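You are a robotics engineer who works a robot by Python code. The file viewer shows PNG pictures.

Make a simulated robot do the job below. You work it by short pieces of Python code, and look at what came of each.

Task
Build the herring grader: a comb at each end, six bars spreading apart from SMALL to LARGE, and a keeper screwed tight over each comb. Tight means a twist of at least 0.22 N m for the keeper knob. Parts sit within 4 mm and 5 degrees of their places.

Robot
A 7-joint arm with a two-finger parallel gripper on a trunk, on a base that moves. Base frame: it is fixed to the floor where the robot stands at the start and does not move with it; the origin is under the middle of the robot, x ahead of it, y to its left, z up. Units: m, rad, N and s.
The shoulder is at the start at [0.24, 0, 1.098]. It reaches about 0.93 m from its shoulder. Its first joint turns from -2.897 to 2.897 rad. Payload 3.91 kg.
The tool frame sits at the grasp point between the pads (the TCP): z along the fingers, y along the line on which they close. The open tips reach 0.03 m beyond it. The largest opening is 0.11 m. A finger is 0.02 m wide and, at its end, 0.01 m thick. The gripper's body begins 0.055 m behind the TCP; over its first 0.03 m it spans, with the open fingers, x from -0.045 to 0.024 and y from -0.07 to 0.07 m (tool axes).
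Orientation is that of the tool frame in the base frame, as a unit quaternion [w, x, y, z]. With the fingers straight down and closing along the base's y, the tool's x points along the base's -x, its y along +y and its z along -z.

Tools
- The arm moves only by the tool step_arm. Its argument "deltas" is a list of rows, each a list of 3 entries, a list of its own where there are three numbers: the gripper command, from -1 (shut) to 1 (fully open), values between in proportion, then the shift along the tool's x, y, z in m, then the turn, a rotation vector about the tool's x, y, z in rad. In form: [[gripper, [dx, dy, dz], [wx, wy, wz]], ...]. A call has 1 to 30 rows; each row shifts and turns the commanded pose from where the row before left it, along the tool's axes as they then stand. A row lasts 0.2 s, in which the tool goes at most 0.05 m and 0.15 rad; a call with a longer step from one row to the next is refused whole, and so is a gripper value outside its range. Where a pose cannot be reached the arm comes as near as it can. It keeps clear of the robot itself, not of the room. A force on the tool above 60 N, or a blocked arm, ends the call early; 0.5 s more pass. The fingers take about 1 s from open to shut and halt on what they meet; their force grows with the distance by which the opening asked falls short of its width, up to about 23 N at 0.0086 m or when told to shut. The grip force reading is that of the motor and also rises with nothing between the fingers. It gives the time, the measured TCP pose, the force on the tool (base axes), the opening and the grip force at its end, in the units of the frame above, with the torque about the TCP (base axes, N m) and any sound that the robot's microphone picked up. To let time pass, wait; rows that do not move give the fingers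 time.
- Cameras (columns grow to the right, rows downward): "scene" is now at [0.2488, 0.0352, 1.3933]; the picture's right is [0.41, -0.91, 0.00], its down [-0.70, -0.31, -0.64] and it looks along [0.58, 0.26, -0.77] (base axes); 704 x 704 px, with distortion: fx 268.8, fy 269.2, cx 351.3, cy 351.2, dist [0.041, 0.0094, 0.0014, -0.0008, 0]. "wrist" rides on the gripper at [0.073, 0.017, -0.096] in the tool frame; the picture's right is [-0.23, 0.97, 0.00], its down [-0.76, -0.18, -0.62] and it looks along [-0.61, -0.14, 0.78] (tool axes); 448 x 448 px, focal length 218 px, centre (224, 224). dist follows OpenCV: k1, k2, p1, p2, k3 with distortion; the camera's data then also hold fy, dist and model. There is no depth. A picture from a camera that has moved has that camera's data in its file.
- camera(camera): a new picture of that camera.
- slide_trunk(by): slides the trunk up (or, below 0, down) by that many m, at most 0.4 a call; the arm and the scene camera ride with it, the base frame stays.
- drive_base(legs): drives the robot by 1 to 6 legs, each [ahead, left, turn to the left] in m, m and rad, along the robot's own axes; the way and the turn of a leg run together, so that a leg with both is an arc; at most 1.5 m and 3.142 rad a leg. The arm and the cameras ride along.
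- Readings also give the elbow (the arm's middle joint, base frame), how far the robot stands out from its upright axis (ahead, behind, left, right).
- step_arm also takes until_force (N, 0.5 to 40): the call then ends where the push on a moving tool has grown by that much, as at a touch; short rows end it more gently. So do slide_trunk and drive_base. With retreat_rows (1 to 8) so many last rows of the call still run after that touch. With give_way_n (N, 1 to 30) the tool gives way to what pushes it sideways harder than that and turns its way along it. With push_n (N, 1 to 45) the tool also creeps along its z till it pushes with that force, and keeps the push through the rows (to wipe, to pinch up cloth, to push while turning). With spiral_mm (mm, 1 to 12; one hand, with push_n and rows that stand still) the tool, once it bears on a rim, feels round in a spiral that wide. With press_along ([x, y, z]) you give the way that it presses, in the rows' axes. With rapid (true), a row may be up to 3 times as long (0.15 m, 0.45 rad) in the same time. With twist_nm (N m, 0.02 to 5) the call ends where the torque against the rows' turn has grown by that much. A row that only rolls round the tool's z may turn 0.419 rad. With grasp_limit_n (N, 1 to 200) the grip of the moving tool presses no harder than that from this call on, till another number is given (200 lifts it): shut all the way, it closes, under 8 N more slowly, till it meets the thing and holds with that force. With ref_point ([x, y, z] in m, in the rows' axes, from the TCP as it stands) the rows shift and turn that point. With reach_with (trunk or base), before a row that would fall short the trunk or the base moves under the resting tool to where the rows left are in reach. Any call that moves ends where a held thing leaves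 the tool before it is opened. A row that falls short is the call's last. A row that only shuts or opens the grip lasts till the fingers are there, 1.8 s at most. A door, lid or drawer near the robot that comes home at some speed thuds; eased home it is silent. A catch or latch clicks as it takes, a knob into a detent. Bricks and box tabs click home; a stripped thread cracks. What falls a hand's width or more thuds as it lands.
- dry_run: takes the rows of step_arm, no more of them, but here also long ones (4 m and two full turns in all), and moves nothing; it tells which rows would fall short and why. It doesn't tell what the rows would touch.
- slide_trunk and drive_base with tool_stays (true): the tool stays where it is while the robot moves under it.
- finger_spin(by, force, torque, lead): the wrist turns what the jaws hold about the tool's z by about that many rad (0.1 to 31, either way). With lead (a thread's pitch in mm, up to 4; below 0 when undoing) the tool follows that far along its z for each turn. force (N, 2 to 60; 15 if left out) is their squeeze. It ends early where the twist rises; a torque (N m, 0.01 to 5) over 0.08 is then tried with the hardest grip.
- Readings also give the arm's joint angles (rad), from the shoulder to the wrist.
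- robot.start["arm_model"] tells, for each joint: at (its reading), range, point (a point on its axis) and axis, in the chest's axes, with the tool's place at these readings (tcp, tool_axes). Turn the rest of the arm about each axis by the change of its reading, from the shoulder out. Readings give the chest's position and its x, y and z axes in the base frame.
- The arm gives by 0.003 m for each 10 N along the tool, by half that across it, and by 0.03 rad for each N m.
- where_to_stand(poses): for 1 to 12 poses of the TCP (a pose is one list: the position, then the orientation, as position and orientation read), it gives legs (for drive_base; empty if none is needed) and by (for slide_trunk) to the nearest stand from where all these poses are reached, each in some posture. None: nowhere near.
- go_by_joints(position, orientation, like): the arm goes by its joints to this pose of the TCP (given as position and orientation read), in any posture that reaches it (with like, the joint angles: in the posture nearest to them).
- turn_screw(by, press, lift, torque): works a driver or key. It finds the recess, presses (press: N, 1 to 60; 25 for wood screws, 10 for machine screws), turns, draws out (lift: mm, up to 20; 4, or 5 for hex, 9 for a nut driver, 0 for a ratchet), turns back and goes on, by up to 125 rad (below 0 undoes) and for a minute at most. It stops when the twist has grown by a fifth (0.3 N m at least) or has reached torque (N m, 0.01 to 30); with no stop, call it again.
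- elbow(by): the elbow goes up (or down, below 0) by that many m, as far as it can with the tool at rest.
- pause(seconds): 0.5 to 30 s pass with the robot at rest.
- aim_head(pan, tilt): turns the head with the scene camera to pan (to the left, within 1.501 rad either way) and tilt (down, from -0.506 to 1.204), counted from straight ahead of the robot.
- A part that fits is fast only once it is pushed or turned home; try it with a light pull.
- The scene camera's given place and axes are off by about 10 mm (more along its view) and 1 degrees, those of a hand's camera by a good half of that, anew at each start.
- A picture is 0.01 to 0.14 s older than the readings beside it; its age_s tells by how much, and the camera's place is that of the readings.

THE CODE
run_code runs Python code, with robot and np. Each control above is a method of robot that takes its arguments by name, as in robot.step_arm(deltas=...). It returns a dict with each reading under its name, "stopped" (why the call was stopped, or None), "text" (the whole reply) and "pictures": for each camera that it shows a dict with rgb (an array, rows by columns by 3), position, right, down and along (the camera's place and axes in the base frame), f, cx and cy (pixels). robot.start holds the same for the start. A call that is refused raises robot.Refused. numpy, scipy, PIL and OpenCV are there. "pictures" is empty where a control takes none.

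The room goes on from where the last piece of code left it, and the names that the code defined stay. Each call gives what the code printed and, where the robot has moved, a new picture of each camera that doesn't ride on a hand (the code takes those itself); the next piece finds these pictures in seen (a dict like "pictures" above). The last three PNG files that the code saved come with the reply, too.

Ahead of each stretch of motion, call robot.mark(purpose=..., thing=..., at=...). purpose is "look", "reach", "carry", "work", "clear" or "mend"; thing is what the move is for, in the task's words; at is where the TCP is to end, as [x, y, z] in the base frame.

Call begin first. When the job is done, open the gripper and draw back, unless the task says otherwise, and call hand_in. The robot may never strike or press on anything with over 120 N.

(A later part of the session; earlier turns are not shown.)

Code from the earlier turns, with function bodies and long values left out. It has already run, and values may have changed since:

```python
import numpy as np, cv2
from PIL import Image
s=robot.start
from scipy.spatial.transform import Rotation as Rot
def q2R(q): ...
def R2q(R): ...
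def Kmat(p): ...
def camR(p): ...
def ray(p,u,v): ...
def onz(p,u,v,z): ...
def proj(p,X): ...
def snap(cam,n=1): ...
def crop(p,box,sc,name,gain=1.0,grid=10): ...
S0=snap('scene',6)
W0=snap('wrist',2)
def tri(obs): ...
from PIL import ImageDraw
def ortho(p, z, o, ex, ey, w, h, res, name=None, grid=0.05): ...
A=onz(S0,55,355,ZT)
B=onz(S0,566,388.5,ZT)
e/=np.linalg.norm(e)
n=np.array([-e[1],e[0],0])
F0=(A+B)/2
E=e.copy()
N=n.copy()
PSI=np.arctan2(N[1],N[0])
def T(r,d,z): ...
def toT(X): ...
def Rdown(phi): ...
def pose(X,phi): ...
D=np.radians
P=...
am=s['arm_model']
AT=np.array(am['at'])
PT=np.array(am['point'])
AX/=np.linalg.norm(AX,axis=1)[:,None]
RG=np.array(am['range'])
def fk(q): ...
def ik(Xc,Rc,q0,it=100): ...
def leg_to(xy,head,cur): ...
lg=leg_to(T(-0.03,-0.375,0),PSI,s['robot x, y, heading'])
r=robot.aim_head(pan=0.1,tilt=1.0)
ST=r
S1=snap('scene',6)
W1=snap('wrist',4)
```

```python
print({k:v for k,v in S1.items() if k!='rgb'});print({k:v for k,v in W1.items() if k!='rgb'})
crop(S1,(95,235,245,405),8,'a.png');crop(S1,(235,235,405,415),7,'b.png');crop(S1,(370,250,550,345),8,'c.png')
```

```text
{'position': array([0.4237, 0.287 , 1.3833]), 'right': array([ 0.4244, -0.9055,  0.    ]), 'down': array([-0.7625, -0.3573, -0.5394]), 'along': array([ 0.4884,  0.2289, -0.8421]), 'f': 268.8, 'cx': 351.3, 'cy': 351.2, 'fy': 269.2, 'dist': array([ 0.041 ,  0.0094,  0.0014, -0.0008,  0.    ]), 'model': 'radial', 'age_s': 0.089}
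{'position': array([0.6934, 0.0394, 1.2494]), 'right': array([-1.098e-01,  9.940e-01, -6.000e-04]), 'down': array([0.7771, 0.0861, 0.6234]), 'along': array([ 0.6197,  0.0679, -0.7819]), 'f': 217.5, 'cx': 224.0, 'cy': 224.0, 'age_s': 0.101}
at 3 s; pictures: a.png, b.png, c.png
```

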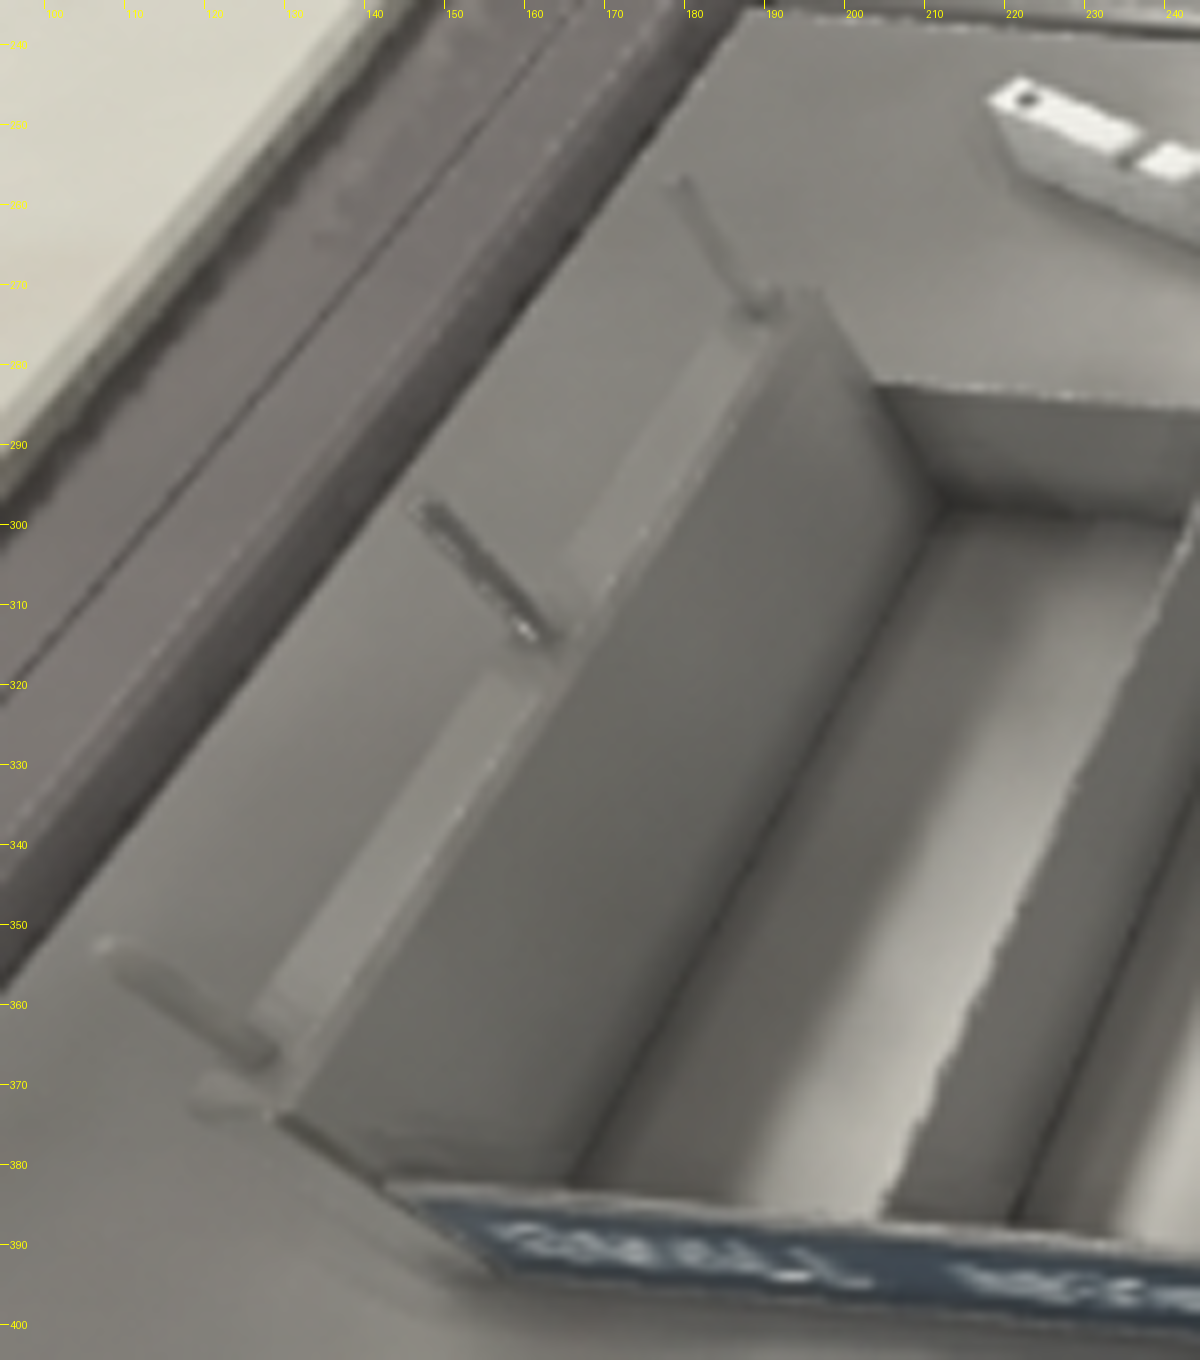

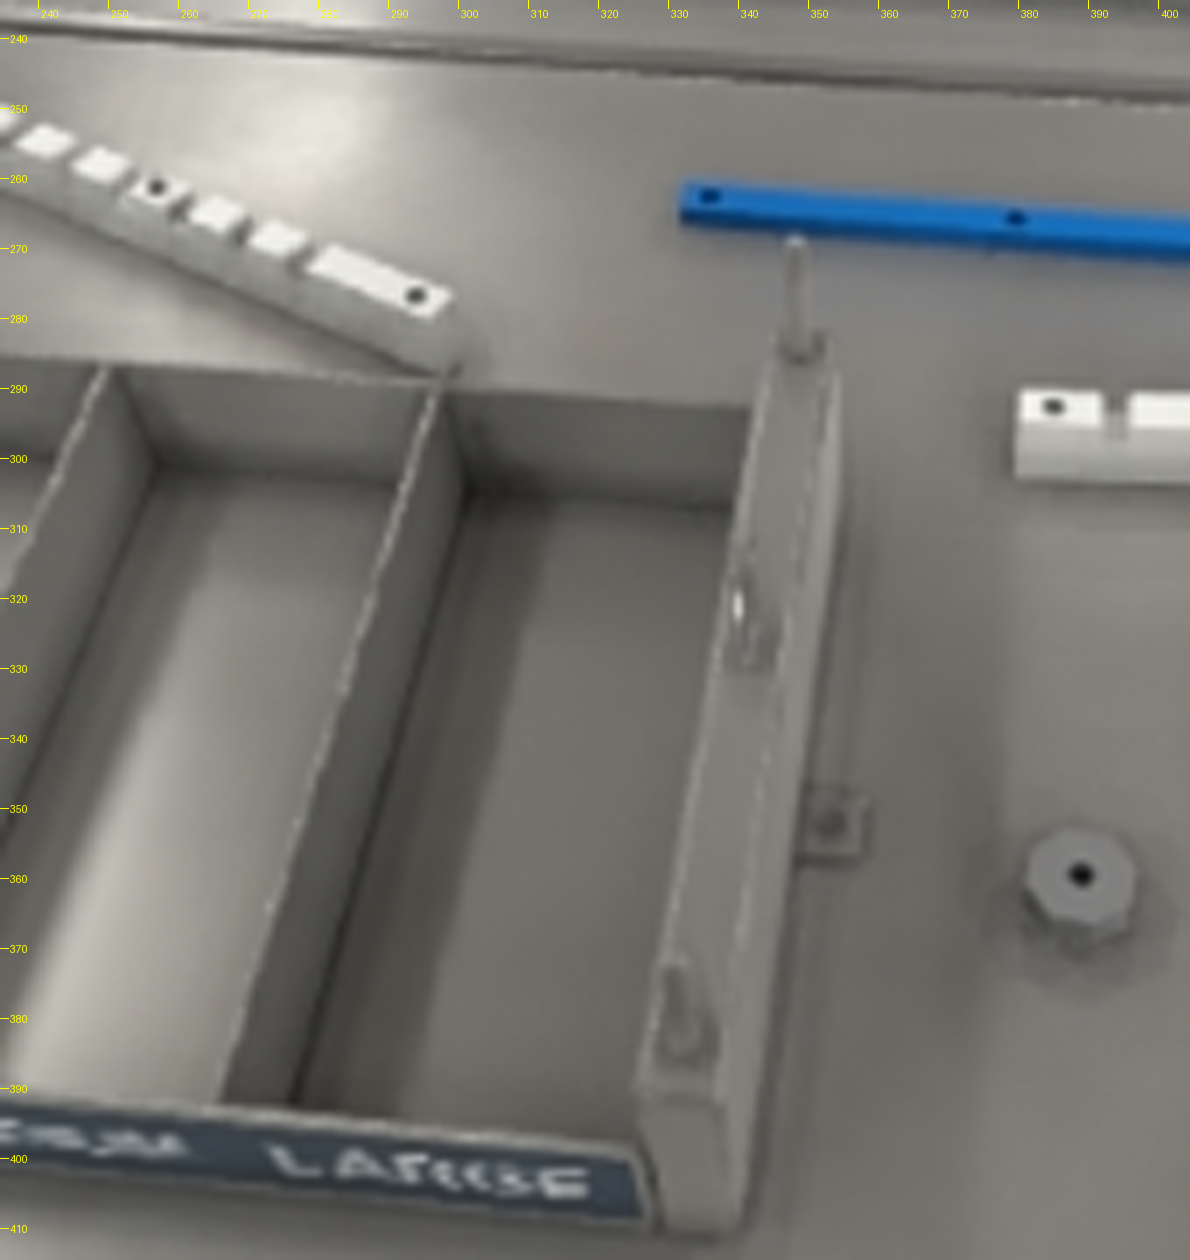

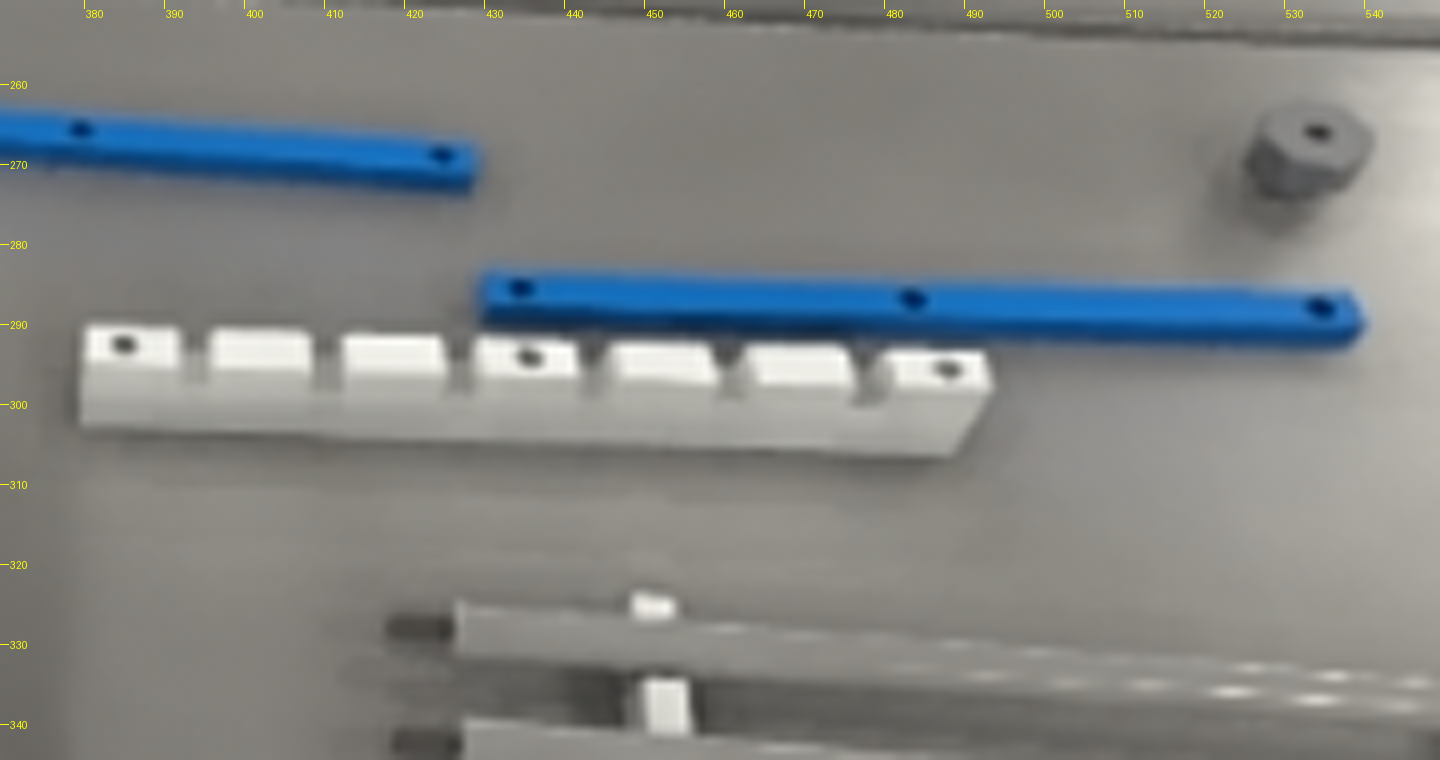

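```python
from scipy.optimize import least_squares
from scipy import ndimage as ndi
def blob(p,u,v,rad=3,ch=None,sc=8):
    # centroid of the dark blob near (u,v), threshold half-way between its minimum and the surround
    g=p['rgb'].astype(np.float32); g=g.mean(2) if ch is None else g[...,ch]
    R=int(rad*2+2);x0=int(round(u))-R;y0=int(round(v))-R
    a=cv2.getRectSubPix(g,(2*R+1,2*R+1),(float(x0+R),float(y0+R)))
    a=cv2.resize(a,None,fx=sc,fy=sc,interpolation=cv2.INTER_CUBIC)
    yy,xx=np.mgrid[:a.shape[0],:a.shape[1]];X=x0+(xx+.5)/sc-.5;Y=y0+(yy+.5)/sc-.5
    d=np.hypot(X-u,Y-v);m=d<max(1.5,rad*.6)
    i=np.argmin(np.where(m,a,999));mn=a.flat[i]
    ring=(d>rad)&(d<rad+1.2);bg=np.percentile(a[ring],30)
    lab,_=ndi.label((a<(mn+bg)/2)&(d<rad*1.5));k=lab==lab.flat[i]
    return float(X[k].mean()),float(Y[k].mean())
VIEW={};OBS=[]
def addview(name,p,cam): VIEW[name]=(p,cam)
def addobs(view,d,rad=None,ch=None,w=1.0):
    global OBS
    for k,uv in d.items():
        if rad: 
            u2=blob(VIEW[view][0],*uv,rad,ch)
            if np.hypot(u2[0]-uv[0],u2[1]-uv[1])>1.5: print('moved',view,k,uv,np.round(u2,1))
            uv=u2
        OBS=[o for o in OBS if not(o[0]==view and o[1]==k)]
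        OBS.append((view,k,uv[0],uv[1],w))
addview('S0',S0,'s');addview('S1',S1,'s');addview('W1',W1,'w');addview('W0',W0,'w')
addobs('S0',{'n1':(323.2,315),'n2':(445,255.8),'c2L':(327.2,272.8),'c2M':(366.2,273.6),'c2R':(405.7,274.1),'c1L':(203,244.8),'c1M':(229,253.8),'c1R':(257.2,263.4)},1.6)
addobs('S0',{'k1M':(327.6,257.5),'k1R':(362.7,259.2),'k2L':(368.5,269.8),'k2M':(406,270.2),'k2R':(444,270.7)},1.6,2)
def bars(L,R): 
    d={'b%dL'%(i+1):uv for i,uv in enumerate(L) if uv};d.update({'b%dR'%(i+1):uv for i,uv in enumerate(R) if uv});return d
addobs('S0',bars([(352.5,295.7),(351.2,304.5),(349.8,314.2),(348.3,324.3),(346.8,335.3),(345,347.2)],[(482,301.7),(485.3,311),(488.8,321),(492.5,332),(496.7,344),(501.3,357)]),4,w=.6)
addobs('S1',{'n1':(389,359.4),'n2':(534.2,266),'c2L':(385,292.5),'c2M':(435.8,294.2),'c2R':(488,295.6),'c1L':(222.8,246.8),'c1M':(256.9,261.3),'c1R':(293.9,276.7)},2)
addobs('S1',{'k1L':(335.9,262.4),'k1M':(379.6,265.7),'k1R':(424.7,268.8),'k2L':(434.7,285.5),'k2M':(483.6,286.8),'k2R':(534.6,287.8)},2,2)
addobs('S1',bars([(422,328),(422.7,342.4),(423.5,357.5),(424.5,375),(425.5,393),(426,414.5)],[(601,341),(610,357),(619,375),(630,394),(641,415),(653,439)]),6,w=.6)
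addobs('W1',{'n1':(410.7,119.3)},4);addobs('W1',{'n2':(223.3,280.3),'c2L':(392.5,216.5),'c2R':(271.5,240.3)},2.2)
addobs('W1',{'k2M':(270.3,250),'k2R':(220.7,259.3),'k1L':(439,241),'k1R':(330.5,255.7)},2,2)
addobs('W1',bars([(376,43),(370,79.5),(364.5,110.5),(360,137.5),(356,161),(352.5,181.5)][::-1],[(114.5,111),(127.5,138.5),(139,161.5),(149,182),(158,200),(165.5,216.5)][::-1]),6.5,w=.6)
CAL={'s':np.zeros(6),'w':np.zeros(6)}
def corr(p,cam,c=None):
    c=CAL[cam] if c is None else c
    R=camR(p);U,_,Vt=np.linalg.svd(R);R=U@Vt
    q=dict(p);q['position']=np.array(p['position'])+R@c[:3];R2=R@Rot.from_rotvec(c[3:6]).as_matrix()
    q['right'],q['down'],q['along']=R2.T;return q
PTS={}
def BA(extra=None,verbose=True,vsig=(0.0003,0.0007)):
    from collections import Counter
    cnt=Counter(o[1] for o in OBS);names=[k for k in cnt if cnt[k]>=2];ix={k:i for i,k in enumerate(names)}
    ob=[o for o in OBS if o[1] in ix];vs=sorted({o[0] for o in ob});nv=len(vs)
    X0=np.array([tri([(corr(*VIEW[o[0]]),o[2],o[3]) for o in ob if o[1]==k])[0] for k in names])
    by={v:[o for o in ob if o[0]==v] for v in vs}
    def f(x,show=False):
        c={'s':x[:6],'w':x[6:12]};dv=x[12:12+6*nv].reshape(-1,6);X=x[12+6*nv:].reshape(-1,3);res=[]
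        for j,v in enumerate(vs):
            p,cam=VIEW[v];q=corr(p,cam,c[cam]+dv[j]);oo=by[v]
            e=proj(q,X[[ix[o[1]] for o in oo]])-np.array([o[2:4] for o in oo])
            if show: print(v,len(oo),'rms',np.sqrt((e**2).mean()).round(2),[(o[1],ee.round(1)) for o,ee in zip(oo,e) if np.abs(ee).max()>0.8])
            res.append((e*np.array([o[4] for o in oo])[:,None]/0.25).ravel())
        res+=[x[:3]/.008,x[3:6]/.015,x[6:9]/.004,x[9:12]/.009,(dv[:,:3]/vsig[0]).ravel(),(dv[:,3:]/vsig[1]).ravel()]
        if extra: res.append(np.array(extra({k:X[i] for k,i in ix.items()},c)))
        return np.concatenate(res)
    sol=least_squares(f,np.r_[CAL['s'],CAL['w'],np.zeros(6*nv),X0.ravel()],loss='soft_l1',f_scale=2,x_scale=0.001)
    x=sol.x;CAL['s']=x[:6];CAL['w']=x[6:12];sd=np.sqrt(np.diag(np.linalg.inv(sol.jac.T@sol.jac)))
    f(x,verbose);X=x[12+6*nv:].reshape(-1,3)
    for k,i in ix.items():PTS[k]=X[i]
    global SD;SD={k:sd[12+6*nv:].reshape(-1,3)[i] for k,i in ix.items()}
    print('scene',(x[:6]*1000).round(1),(sd[:6]*1000).round(1));print('wrist',(x[6:12]*1000).round(1),(sd[6:12]*1000).round(1))
def show(*pre):
    for k in sorted(PTS):
        if not pre or k.startswith(pre): print(k,(toT(PTS[k])*1000).round(1),(SD.get(k,np.zeros(3))*1000).round(1))
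def level(X,c):
    r=[]
    for g in (['c1L','c1M','c1R','c2L','c2M','c2R'],['k1L','k1M','k1R','k2L','k2M','k2R'],['n1','n2'],['b%d%s'%(i,s_) for i in range(1,7) for s_ in 'LR']):
        z=np.array([X[k][2] for k in g if k in X]);r+=list((z-z.mean())/0.0003)
    return r
BA(level);show()
```

```text
moved S1 b6L (426, 414.5) [426.4 412.9]
moved S1 b4R (630, 394) [628.5 394. ]
moved W1 k1L (439, 241) [438.1 242.6]
moved W1 b6L (376, 43) [374.7  42. ]
S0 25 rms 0.23 [('c2M', array([-0.1,  0.9])), ('k1M', array([ 0.1, -0.8]))]
S1 26 rms 0.13 []
W1 20 rms 0.13 []
scene [  3.9  -1.9   8.9  18.1 -10.4   2.9] [3.8 3.8 3.9 2.9 2.2 3.2]
wrist [ 0.9  1.  -1.5 -4.6  8.2 -2.4] [3.6 3.6 3.7 3.5 3.2 3.3]
b1L [ 90.5 296.1 875.5] [3.8 3.9 3.5]
b1R [471.6 294.5 875.5] [4.2 4.  3.5]
b2L [ 90.3 254.  875.5] [3.7 3.9 3.5]
b2R [471.4 252.6 875.5] [4.1 4.  3.5]
b3L [ 89.8 212.1 875.5] [3.7 3.8 3.5]
b3R [471.1 210.6 875.5] [4.1 3.9 3.5]
b4L [ 89.5 170.3 875.5] [3.6 3.8 3.5]
b4R [470.6 168.7 875.5] [4.  3.9 3.5]
b5L [ 89.6 128.6 875.5] [3.6 3.8 3.5]
b5R [470.4 127.  875.5] [4.  3.8 3.5]
b6L [ 89.8  86.5 875.4] [3.6 3.8 3.5]
b6R [470.1  84.9 875.5] [3.9 3.8 3.5]
c1L [-480.5  538.3  884.2] [4.7 5.3 3.7]
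c1M [-364.2  486.2  884.2] [4.4 4.8 3.7]
c1R [-247.3  434.   884.2] [4.2 4.4 3.7]
c2L [-8.000e-01  3.973e+02  8.842e+02] [3.9 4.1 3.7]
c2M [126.8 403.8 884.3] [4.1 4.  3.7]
c2R [255.  408.4 884.2] [4.  4.  3.7]
k1L [-147.4  529.7  863.1] [4.3 4.4 3.8]
k1M [-19.5 525.4 863.1] [4.4 4.2 3.8]
k1R [108.8 524.1 863.2] [4.2 4.2 3.8]
k2L [132.7 458.2 863.1] [4.2 4.1 3.8]
k2M [260.8 463.  863.1] [4.2 4.1 3.8]
k2R [389.6 468.9 863.1] [4.4 4.2 3.8]
n1 [ 14.9 200.5 876.7] [3.7 3.9 3.5]
n2 [399.2 540.1 876.7] [4.9 4.3 3.6]
at 3 s; pictures: none, as the robot has not moved
```

```python
addobs('S0',{'pLFb':(116,311.5),'pLMb':(147.5,280.5),'pLBb':(171.5,256),'pLFt':(101.8,296.8),'pLMt':(134,264),'pLBt':(162.7,241.3),'pRFb':(270.2,320.8),'pRMb':(284,289),'pRBb':(294.2,262),'pRFt':(265.7,306.5),'pRMt':(279.5,271.8),'pRBt':(291.7,248.5)},w=.35)
addobs('S1',{'pLFb':(127,366),'pLMb':(162.3,314.3),'pLBb':(189.3,273),'pLFt':(107.7,352.8),'pLMt':(147,297),'pLBt':(179,257),'pRFb':(332.5,383),'pRMb':(341.5,327),'pRBb':(348.5,284),'pRFt':(331,371.5),'pRBt':(348,269)},w=.35)
BA(level,vsig=(0.001,0.001));show('p','c')
for i in range(2):
    r=robot.camera(camera='wrist');print({k:v for k,v in r.items() if k not in('pictures','text')},r['pictures']['wrist']['position'])
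```

```text
S0 36 rms 0.23 [('c2M', array([-0.1,  0.9])), ('k1M', array([ 0.1, -0.9])), ('pLMt', array([ 0.8, -0.1]))]
S1 37 rms 0.15 []
W1 20 rms 0.13 []
scene [ 2.9 -1.8  8.4 16.8 -8.7  4.5] [4.1 4.  4.3 3.3 3.2 4.1]
wrist [ 0.4  0.4 -1.8 -3.3  6.4 -1.2] [3.6 3.6 3.7 3.9 3.8 4.2]
c1L [-479.6  538.7  883.1] [6.  7.1 4.2]
c1M [-363.5  486.5  883.1] [5.6 6.2 4.2]
c1R [-246.7  434.2  883.1] [5.1 5.5 4.2]
c2L [-2.000e-01  3.971e+02  8.831e+02] [4.6 4.6 4.2]
c2M [127.7 403.4 883.1] [4.8 4.4 4.2]
c2R [256.1 407.8 883.1] [4.7 4.3 4.2]
pLBb [-464.9  351.7  946. ] [ 8.3 13.5  9.1]
pLBt [-456.9  343.1  996.7] [ 8.2 13.4  8.3]
pLFb [-469.7   99.6  942.8] [5.1 8.7 6.7]
pLFt [-470.5   99.6  986.7] [5.1 8.6 6.3]
pLMb [-463.1  222.   947.6] [ 6.1 10.8  7.8]
pLMt [-461.1  219.6  999. ] [ 6.  10.8  7.2]
pRBb [-88.8 351.  946.7] [8.1 6.2 7.3]
pRBt [-89.  351.5 988.9] [8.  6.2 6.8]
pRFb [-91.6  98.6 941.9] [4.8 4.8 5.9]
pRFt [-90.5  96.6 987.8] [4.7 4.7 5.4]
pRMb [-91.5 231.1 937.6] [6.2 5.4 6.7]
{'stopped': None, 'taken': ''} [0.6934 0.0394 1.2494]
{'stopped': None, 'taken': ''} [0.6934 0.0394 1.2494]
at 3 s; pictures: none, as the robot has not moved
```

```python
from scipy.spatial.transform import Slerp
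def Rphi(deg): return Rdown(PSI+np.radians(deg))
def phiof(R): return (np.degrees(np.arctan2(R[1,0],R[0,0])-PSI))%360
CMD={'p':np.array([0.7661,0.0473,1.1555]),'R':Rdown(np.pi+0.3380),'g':1.0}
def gw(w): return float(np.clip(w/0.055-1,-1,1))
def plan(wps,vmax=0.045,wmax=0.135,blend=0.04,start=None,ease=True):
    st=start or CMD
    Ps=[np.array(st['p'])];Rs=[st['R']];Gs=[st['g']]
    for w in wps:
        Ps.append(np.array(w[0],float));Rs.append(Rs[-1] if w[1] is None else w[1]);Gs.append(Gs[-1] if len(w)<3 or w[2] is None else w[2])
    # state: position, rotation vector from the start (unwrapped), grip
    V=[np.zeros(3)]
    for i in range(1,len(Rs)): V.append(V[-1]+Rot.from_matrix(Rs[i]@Rs[i-1].T).as_rotvec())
    vend=V[-1]
    Z=[np.r_[p,v,g] for p,v,g in zip(Ps,V,Gs)]
    pts=[Z[0]]
    for i in range(1,len(Z)-1):
        a,b,c=Z[i-1],Z[i],Z[i+1];la=np.linalg.norm((a-b)[:3])+1e-9;lc=np.linalg.norm((c-b)[:3])+1e-9
        bl=blend[i-1] if hasattr(blend,'__len__') else blend
        p0=b+(a-b)*min(.5,bl/la);p2=b+(c-b)*min(.5,bl/lc)
        for t in np.linspace(0,1,12): pts.append((1-t)**2*p0+2*t*(1-t)*b+t*t*p2)
    pts.append(Z[-1]);pts=np.array(pts)
    dl=np.maximum(np.linalg.norm(np.diff(pts[:,:3],axis=0),axis=1)/vmax,np.linalg.norm(np.diff(pts[:,3:6],axis=0),axis=1)/wmax)+1e-9
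    L=np.r_[0,np.cumsum(dl)];tot=L[-1]
    if ease:
        n=2
        while True:
            k=np.arange(n);w=np.minimum(1,np.minimum((k+1)*0.4,(n-k)*0.3))
            if w.sum()>=tot:break
            n+=1
    else: n=max(1,int(np.ceil(tot-1e-6)));w=np.ones(n)
    ss=np.cumsum(w)/w.sum()*tot
    S=np.array([np.interp(ss,L,pts[:,j]) for j in range(7)]).T
    Rfix=Rot.from_matrix((Rot.from_rotvec(vend).as_matrix()@Rs[0]).T@Rs[-1]).as_rotvec()
    rows=[];p=Ps[0];R=Rs[0];poses=[]
    for z,sv in zip(S,ss):
        R2=Rot.from_rotvec(z[3:6]).as_matrix()@Rs[0]@Rot.from_rotvec(Rfix*sv/tot).as_matrix()
        rows.append([float(np.clip(z[6],-1,1)),[float(v) for v in R.T@(z[:3]-p)],[float(v) for v in Rot.from_matrix(R.T@R2).as_rotvec()]])
        p=z[:3];R=R2;poses.append((p,R))
    return rows,poses
LOG=[]
def rep(r,tag=''):
    global ST;ST=r
    Rm=q2R(r['orientation']);pm=np.array(r['position'])
    print(tag,'t',r['clock'],'stop',r['stopped'],'| T',(toT(pm)*1000).round(1),'phi %.2f'%phiof(Rm),'| meas-cmd',(np.array([(pm-CMD['p'])@E,(pm-CMD['p'])@N,(pm-CMD['p'])[2]])*1000).round(1),(Rot.from_matrix(Rm@CMD['R'].T).as_rotvec()*1000).round(1),'| F',r['ft_force'],'M',r['ft_torque'],'w',r['width'],'gf',r['finger_force'],'q',np.round(r['joint angles'],2),'elb',toT(r['elbow']).round(2))
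    known=('clock','position','orientation','ft_force','ft_torque','width','finger_force','joint angles','elbow','trunk travel','robot x','stands out','chest','head pan')
    ex=[l for l in r['text'].split('\n') if not l.startswith(known)]
    if ex: print('   ',ex)
    LOG.append((dict(CMD),{k:v for k,v in r.items() if k!='pictures'}))
def run(rows,**kw):
    for i in range(0,len(rows),30):
        ch=rows[i:i+30];r=robot.step_arm(deltas=ch,**kw)
        for g,d,w in ch:
            CMD['p']=CMD['p']+CMD['R']@np.array(d);CMD['R']=CMD['R']@Rot.from_rotvec(w).as_matrix();CMD['g']=g
        rep(r)
        if r['stopped']: 
            CMD['p']=np.array(r['position']);CMD['R']=q2R(r['orientation']);break
    return r
def go(wps,hold=0,kw={},**k):
    rows,_=plan(wps,**k);rows+=[[rows[-1][0],[0,0,0],[0,0,0]]]*hold
    return run(rows,**kw)
def mark(purpose,thing,at): robot.mark(purpose=purpose,thing=thing,at=[round(float(v),4) for v in at])
# nominal wrist mount
Rt0=Rdown(np.pi);RW=Rt0.T@camR(W0);U,_,Vt=np.linalg.svd(RW);RW=U@Vt;TW=np.array([0.073,0.017,-0.096])
def wview(p,R):
    q=dict(W0);q['position']=p+R@TW;q['right'],q['down'],q['along']=(R@RW).T;return q
pins={'%s%s'%(a,b):T(rr,dd,0.99) for a,rr in(('L',-.467),('R',-.09)) for b,dd in(('F',.098),('M',.225),('B',.352))}
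for tp,ph in [((.03,.2,1.12),230),((.0,.22,1.11),246),((-.2,.3,1.08),246),((-.27,.32,1.07),246),((-.33,.45,1.03),246),((-.363,.486,.99),246)]:
    q=wview(T(*tp),Rphi(ph));print(tp,ph,{k:tuple(proj(q,v)[0].round().astype(int).tolist()) for k,v in {**pins,**{k:PTS[k] for k in('c1L','c1M','c1R','n1','k1L','k1M','c2L')}}.items()})
rows,_=plan([(T(.03,.2,1.12),Rphi(235)),(T(-.27,.32,1.07),Rphi(246)),(T(-.363,.486,1.02),None),(T(-.363,.486,.888),None)]);print(len(rows));print(robot.dry_run(deltas=rows)['text'])
```

```text
(0.03, 0.2, 1.12) 230 {'LF': (502, 277), 'LM': (421, 310), 'LB': (361, 335), 'RF': (381, 135), 'RM': (287, 216), 'RB': (227, 268), 'c1L': (291, 323), 'c1M': (276, 303), 'c1R': (257, 277), 'n1': (232, 124), 'k1L': (202, 274), 'k1M': (156, 252), 'c2L': (175, 218)}
(0.0, 0.22, 1.11) 246 {'LF': (429, 310), 'LM': (358, 330), 'LB': (301, 346), 'RF': (378, 146), 'RM': (266, 210), 'RB': (188, 254), 'c1L': (236, 326), 'c1M': (227, 303), 'c1R': (215, 273), 'n1': (229, 100), 'k1L': (156, 259), 'k1M': (109, 224), 'c2L': (140, 189)}
(-0.2, 0.3, 1.08) 246 {'LF': (506, 236), 'LM': (386, 278), 'LB': (300, 309), 'RF': (558, -555), 'RM': (211, -96), 'RB': (75, 84), 'c1L': (215, 295), 'c1M': (199, 258), 'c1R': (175, 205), 'n1': (145, -266), 'k1L': (91, 186), 'k1M': (5, 115), 'c2L': (22, 17)}
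(-0.27, 0.32, 1.07) 246 {'LF': (548, 188), 'LM': (396, 248), 'LB': (293, 288), 'RF': (1502, -4773), 'RM': (104, -538), 'RB': (-48, -77), 'c1L': (201, 280), 'c1M': (180, 235), 'c1R': (148, 167), 'n1': (34, -665), 'k1L': (50, 146), 'k1M': (-65, 49), 'c2L': (-75, -109)}
(-0.33, 0.45, 1.03) 246 {'LF': (1114, -37), 'LM': (642, 150), 'LB': (414, 240), 'RF': (-77, 981), 'RM': (75, 1438), 'RB': (5352, 17329), 'c1L': (236, 251), 'c1M': (217, 180), 'c1R': (181, 50), 'n1': (308, 4351), 'k1L': (27, 17), 'k1M': (-200, -229), 'c2L': (-416, -1098)}
(-0.363, 0.486, 0.99) 246 {'LF': (3155, -715), 'LM': (1006, 53), 'LB': (524, 225), 'RF': (27, 708), 'RM': (139, 798), 'RB': (420, 1021), 'c1L': (246, 247), 'c1M': (224, 153), 'c1R': (175, -55), 'n1': (224, 1373), 'k1L': (-51, -100), 'k1M': (-565, -692), 'c2L': (4246, 9366)}
24
every row is in reach
at 3 s; pictures: scene
```

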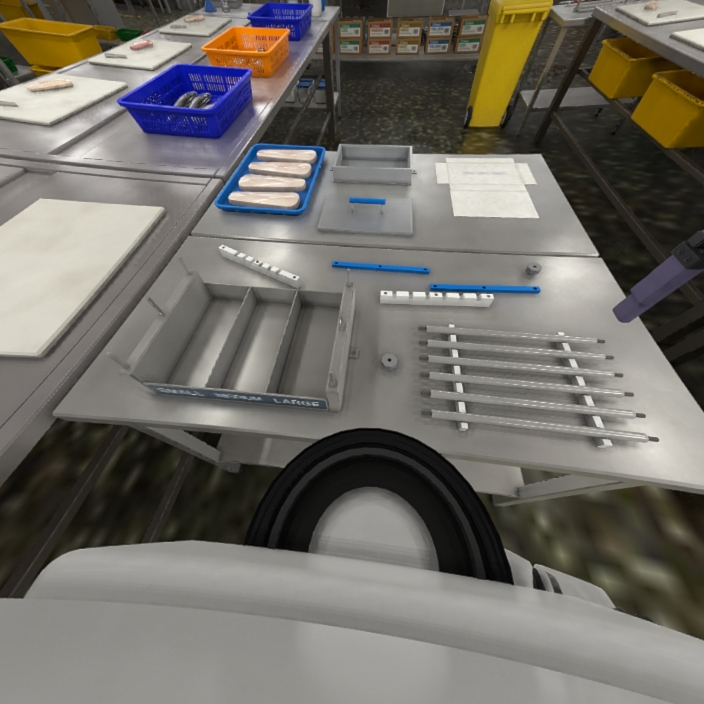

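```python
mark('reach','the narrow comb',T(-.363,.486,.888))
r=go([(T(-.02,.2,1.10),Rphi(232))])
def wsnap(name,n=4):
    p=snap('wrist',n);p['cmd']=(CMD['p'].copy(),CMD['R'].copy());p['st']={k:v for k,v in ST.items() if k!='pictures'};addview(name,p,'w')
    Rt=camR(p)@RW.T;pt=np.array(p['position'])-Rt@TW;d=pt-CMD['p']
    print(name,'cam-cmd',(np.array([d@E,d@N,d[2]])*1000).round(1),(Rot.from_matrix(Rt@CMD['R'].T).as_rotvec()*1000).round(1));return p
W2=wsnap('W2');crop(W2,(0,0,448,320),3,'a.png',grid=20)
```

```text
t 5.8 stop None | T [ -19.7  201.2 1100.3] phi 232.03 | meas-cmd [0.3 1.2 0.3] [-0.3  7.2  0.5] | F [0.1, -0.8, 0.2] M [-0.01, 0.03, 0.0] w 0.1103 gf 0.1 q [ 1.25  1.96 -1.12  2.19  2.15 -1.68  0.15] elb [0.28 0.   1.25]
    ["joints allow a turn about the tool's z of: [0.349, -3.316]"]
W2 cam-cmd [-0.8  2.5 -0.4] [0.9 6.1 2.3]
at 6 s; pictures: scene, a.png
```

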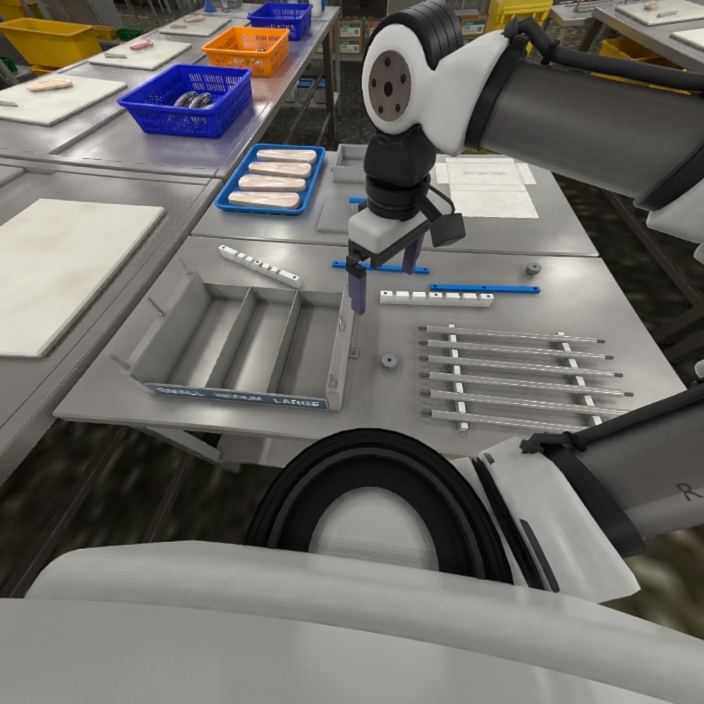

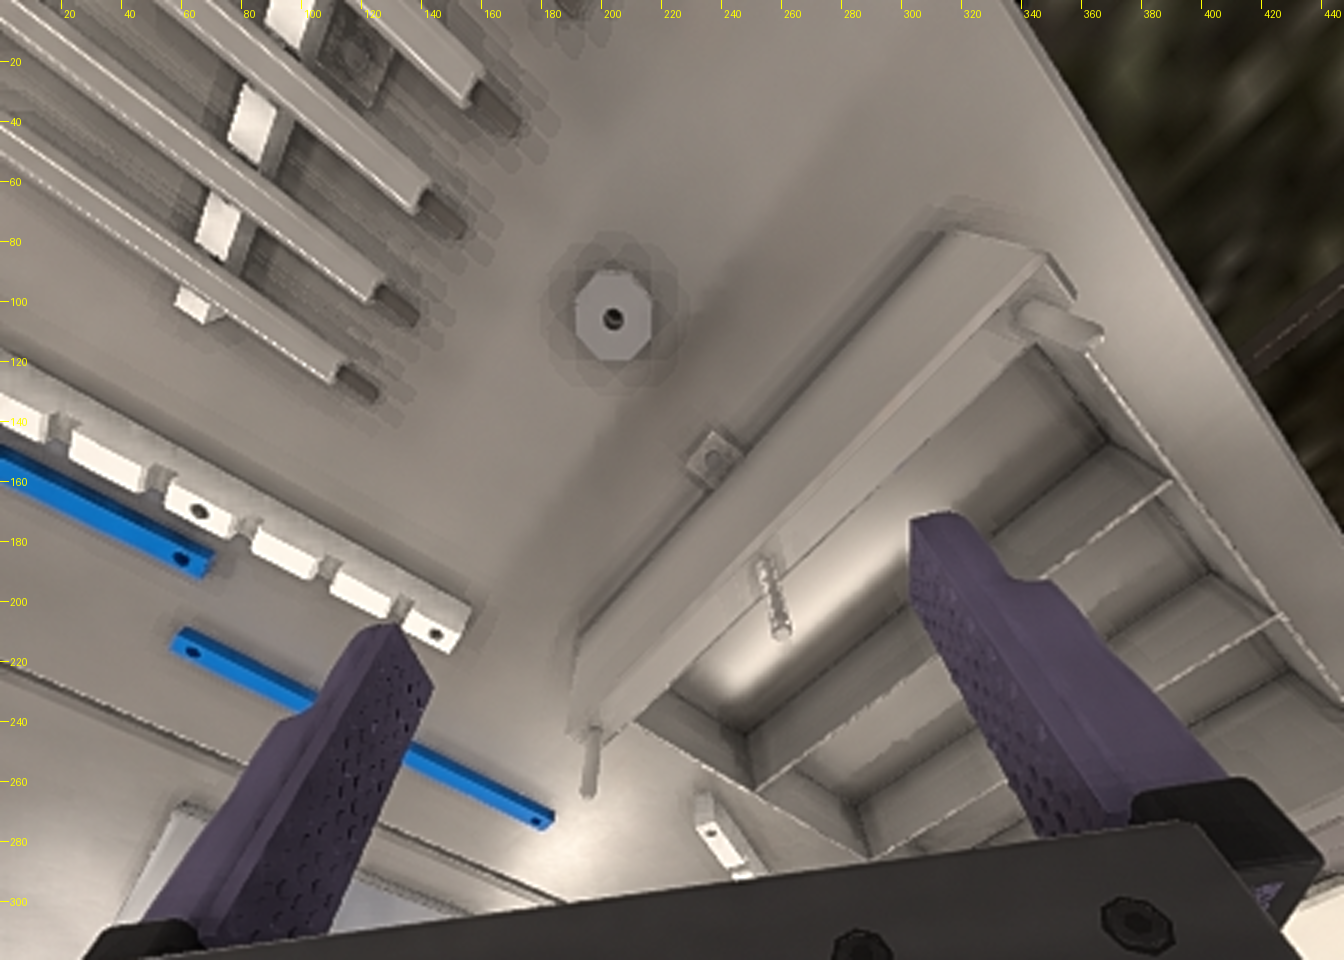

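```python
def multi(p,cs,name,half=20,sc=10,cols=3,pts=None,stretch=True):
    tiles=[]
    for c in cs:
        x0=int(np.clip(round(c[0])-half,0,p['rgb'].shape[1]-2*half));y0=int(np.clip(round(c[1])-half,0,p['rgb'].shape[0]-2*half))
        a=p['rgb'][y0:y0+2*half,x0:x0+2*half].astype(np.float32)
        if stretch:
            lo,hi=np.percentile(a,[.3,99.7]);a=(a-lo)/(hi-lo+1e-6)*235+10
        a=cv2.resize(np.clip(a,0,255).astype(np.uint8),None,fx=sc,fy=sc,interpolation=cv2.INTER_CUBIC)
        im=Image.fromarray(a);d=ImageDraw.Draw(im);g=5 if half<=20 else 10
        for x in range((x0//g+1)*g,x0+2*half,g):
            X=(x-x0+.5)*sc;d.line([X,0,X,8],fill=(255,255,0));d.text((X+2,8),str(x),fill=(255,255,0))
        for y in range((y0//g+1)*g,y0+2*half,g):
            Y=(y-y0+.5)*sc;d.line([0,Y,8,Y],fill=(255,255,0));d.text((10,Y-5),str(y),fill=(255,255,0))
        if pts is not None:
            for u,v in pts:
                X=(u-x0+.5)*sc;Y=(v-y0+.5)*sc;d.ellipse([X-1.5,Y-1.5,X+1.5,Y+1.5],fill=(255,0,0))
        tiles.append(np.array(im))
    while len(tiles)%cols:tiles.append(np.zeros_like(tiles[0]))
    Image.fromarray(np.vstack([np.hstack(tiles[i:i+cols]) for i in range(0,len(tiles),cols)])).save(name)
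multi(W2,[(350,103),(256,198),(197,252),(204,105),(62,168),(140,208)],'a.png',half=24,sc=10)
```

```text
at 6 s; pictures: a.png
```

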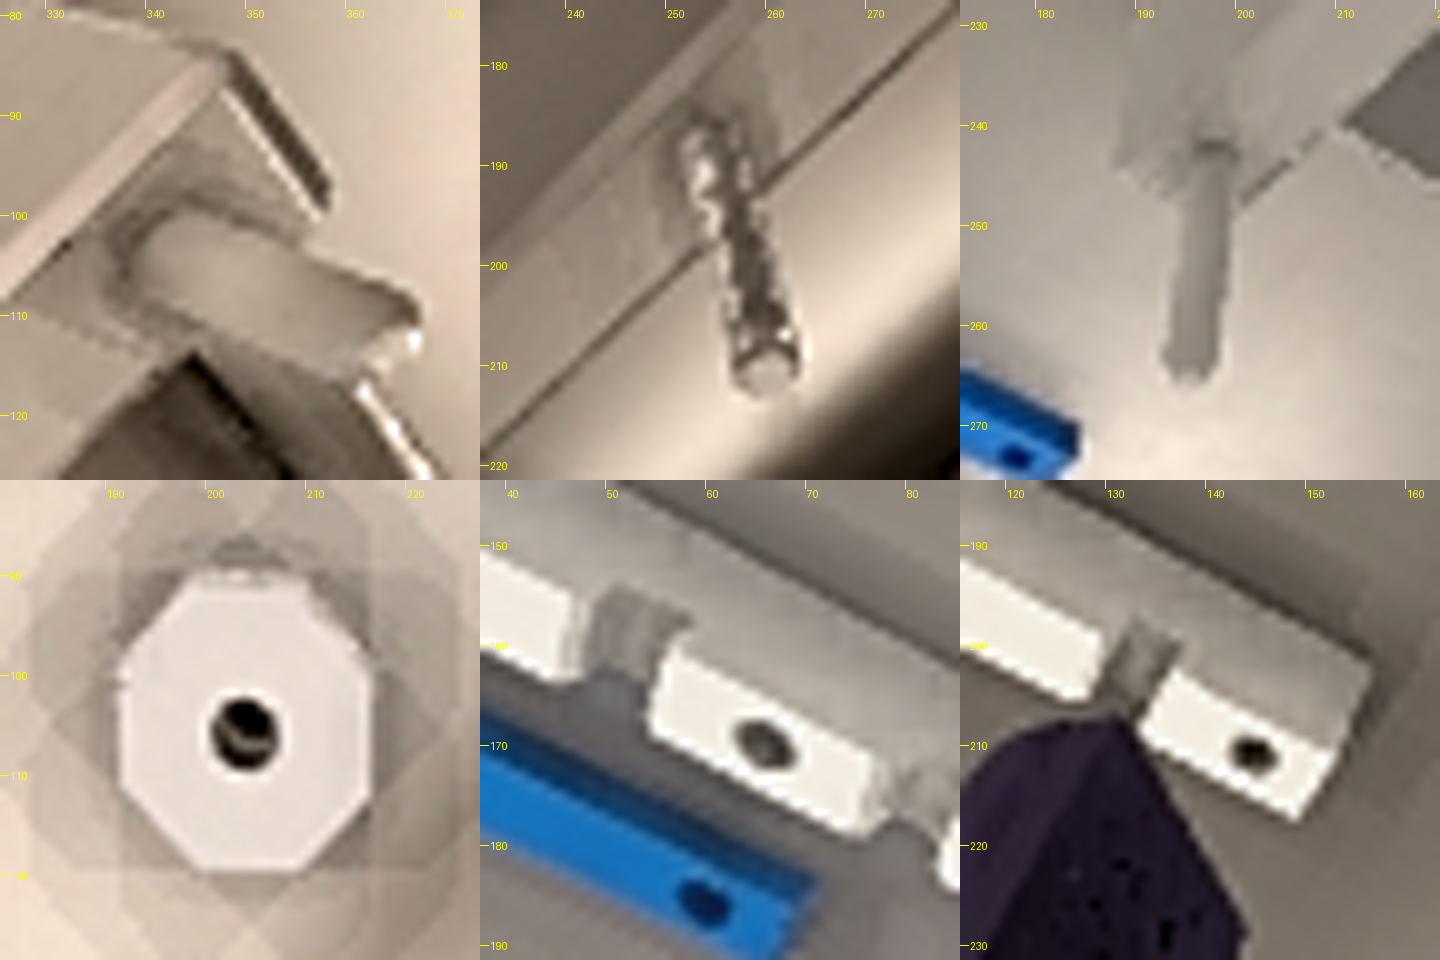

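```python
addobs('W2',{'n1':(203.7,106)},4.5)
addobs('W2',{'c2M':(66,170),'c2L':(144.7,211)},3.3);addobs('W2',{'c1R':(236.3,276.7)},2)
addobs('W2',{'k2L':(59.8,185.8),'k1R':(63.8,216.8)},3.3,2);addobs('W2',{'k1L':(178,273.2)},2,2)
addobs('W2',{'pRMt':(260.2,210.8),'pRMb':(254.8,188.3),'pRBb':(197.7,244),'pRBt':(195,264.5),'pRFb':(343.5,104.5),'pRFt':(364.3,113)},w=.4)
addobs('W2',{'b1L':(118.5,127.3),'b2L':(132,101.3),'b3L':(147,71.5)},w=.3)
r=go([(T(-.35,.24,1.085),Rphi(246))])
W3=wsnap('W3');crop(W3,(0,0,448,320),3,'a.png',grid=20)
```

```text
t 8.4 stop None | T [-350.9  240.6 1084.6] phi 245.71 | meas-cmd [-0.9  0.6 -0.4] [ 0.1  2.8 -5. ] | F [0.4, -0.5, 0.0] M [-0.04, -0.04, -0.01] w 0.1103 gf 0.1 q [ 0.2   1.95 -1.4   1.69  1.97 -1.68  0.4 ] elb [0.01 0.2  1.23]
    ["joints allow a turn about the tool's z of: [2.618, -3.491]"]
W3 cam-cmd [-0.2  2.  -2.5] [ 2.8  3.3 -4.6]
at 8 s; pictures: scene, a.png
```

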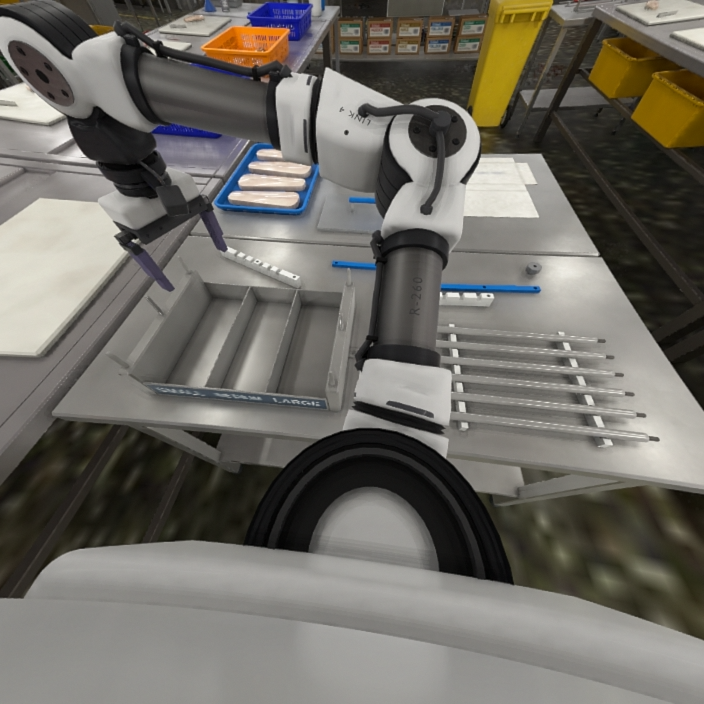

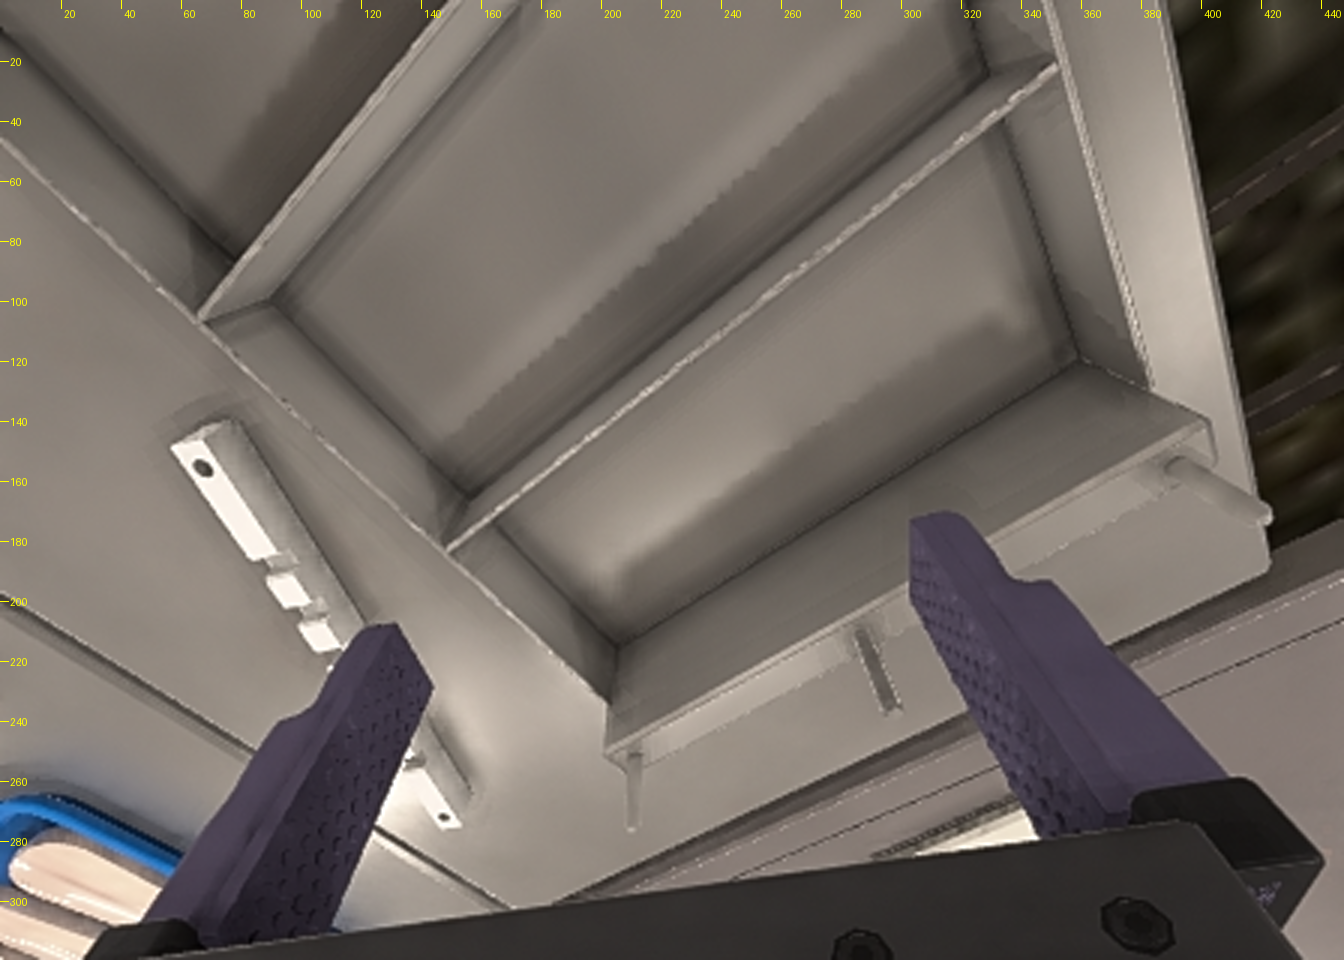

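```python
multi(W3,[(404,160),(291,222),(210,258),(66,106),(148,183),(350,24)],'a.png',half=24,sc=10)
multi(W2,[(251,262),(389,160),(289,285),(427,205),(237,152),(315,80)],'b.png',half=16,sc=12)
multi(S1,[(249,286),(297,289),(204,387),(265,393),(353,352),(340,320)],'c.png',half=16,sc=12)
```

```text
at 8 s; pictures: a.png, b.png, c.png
```

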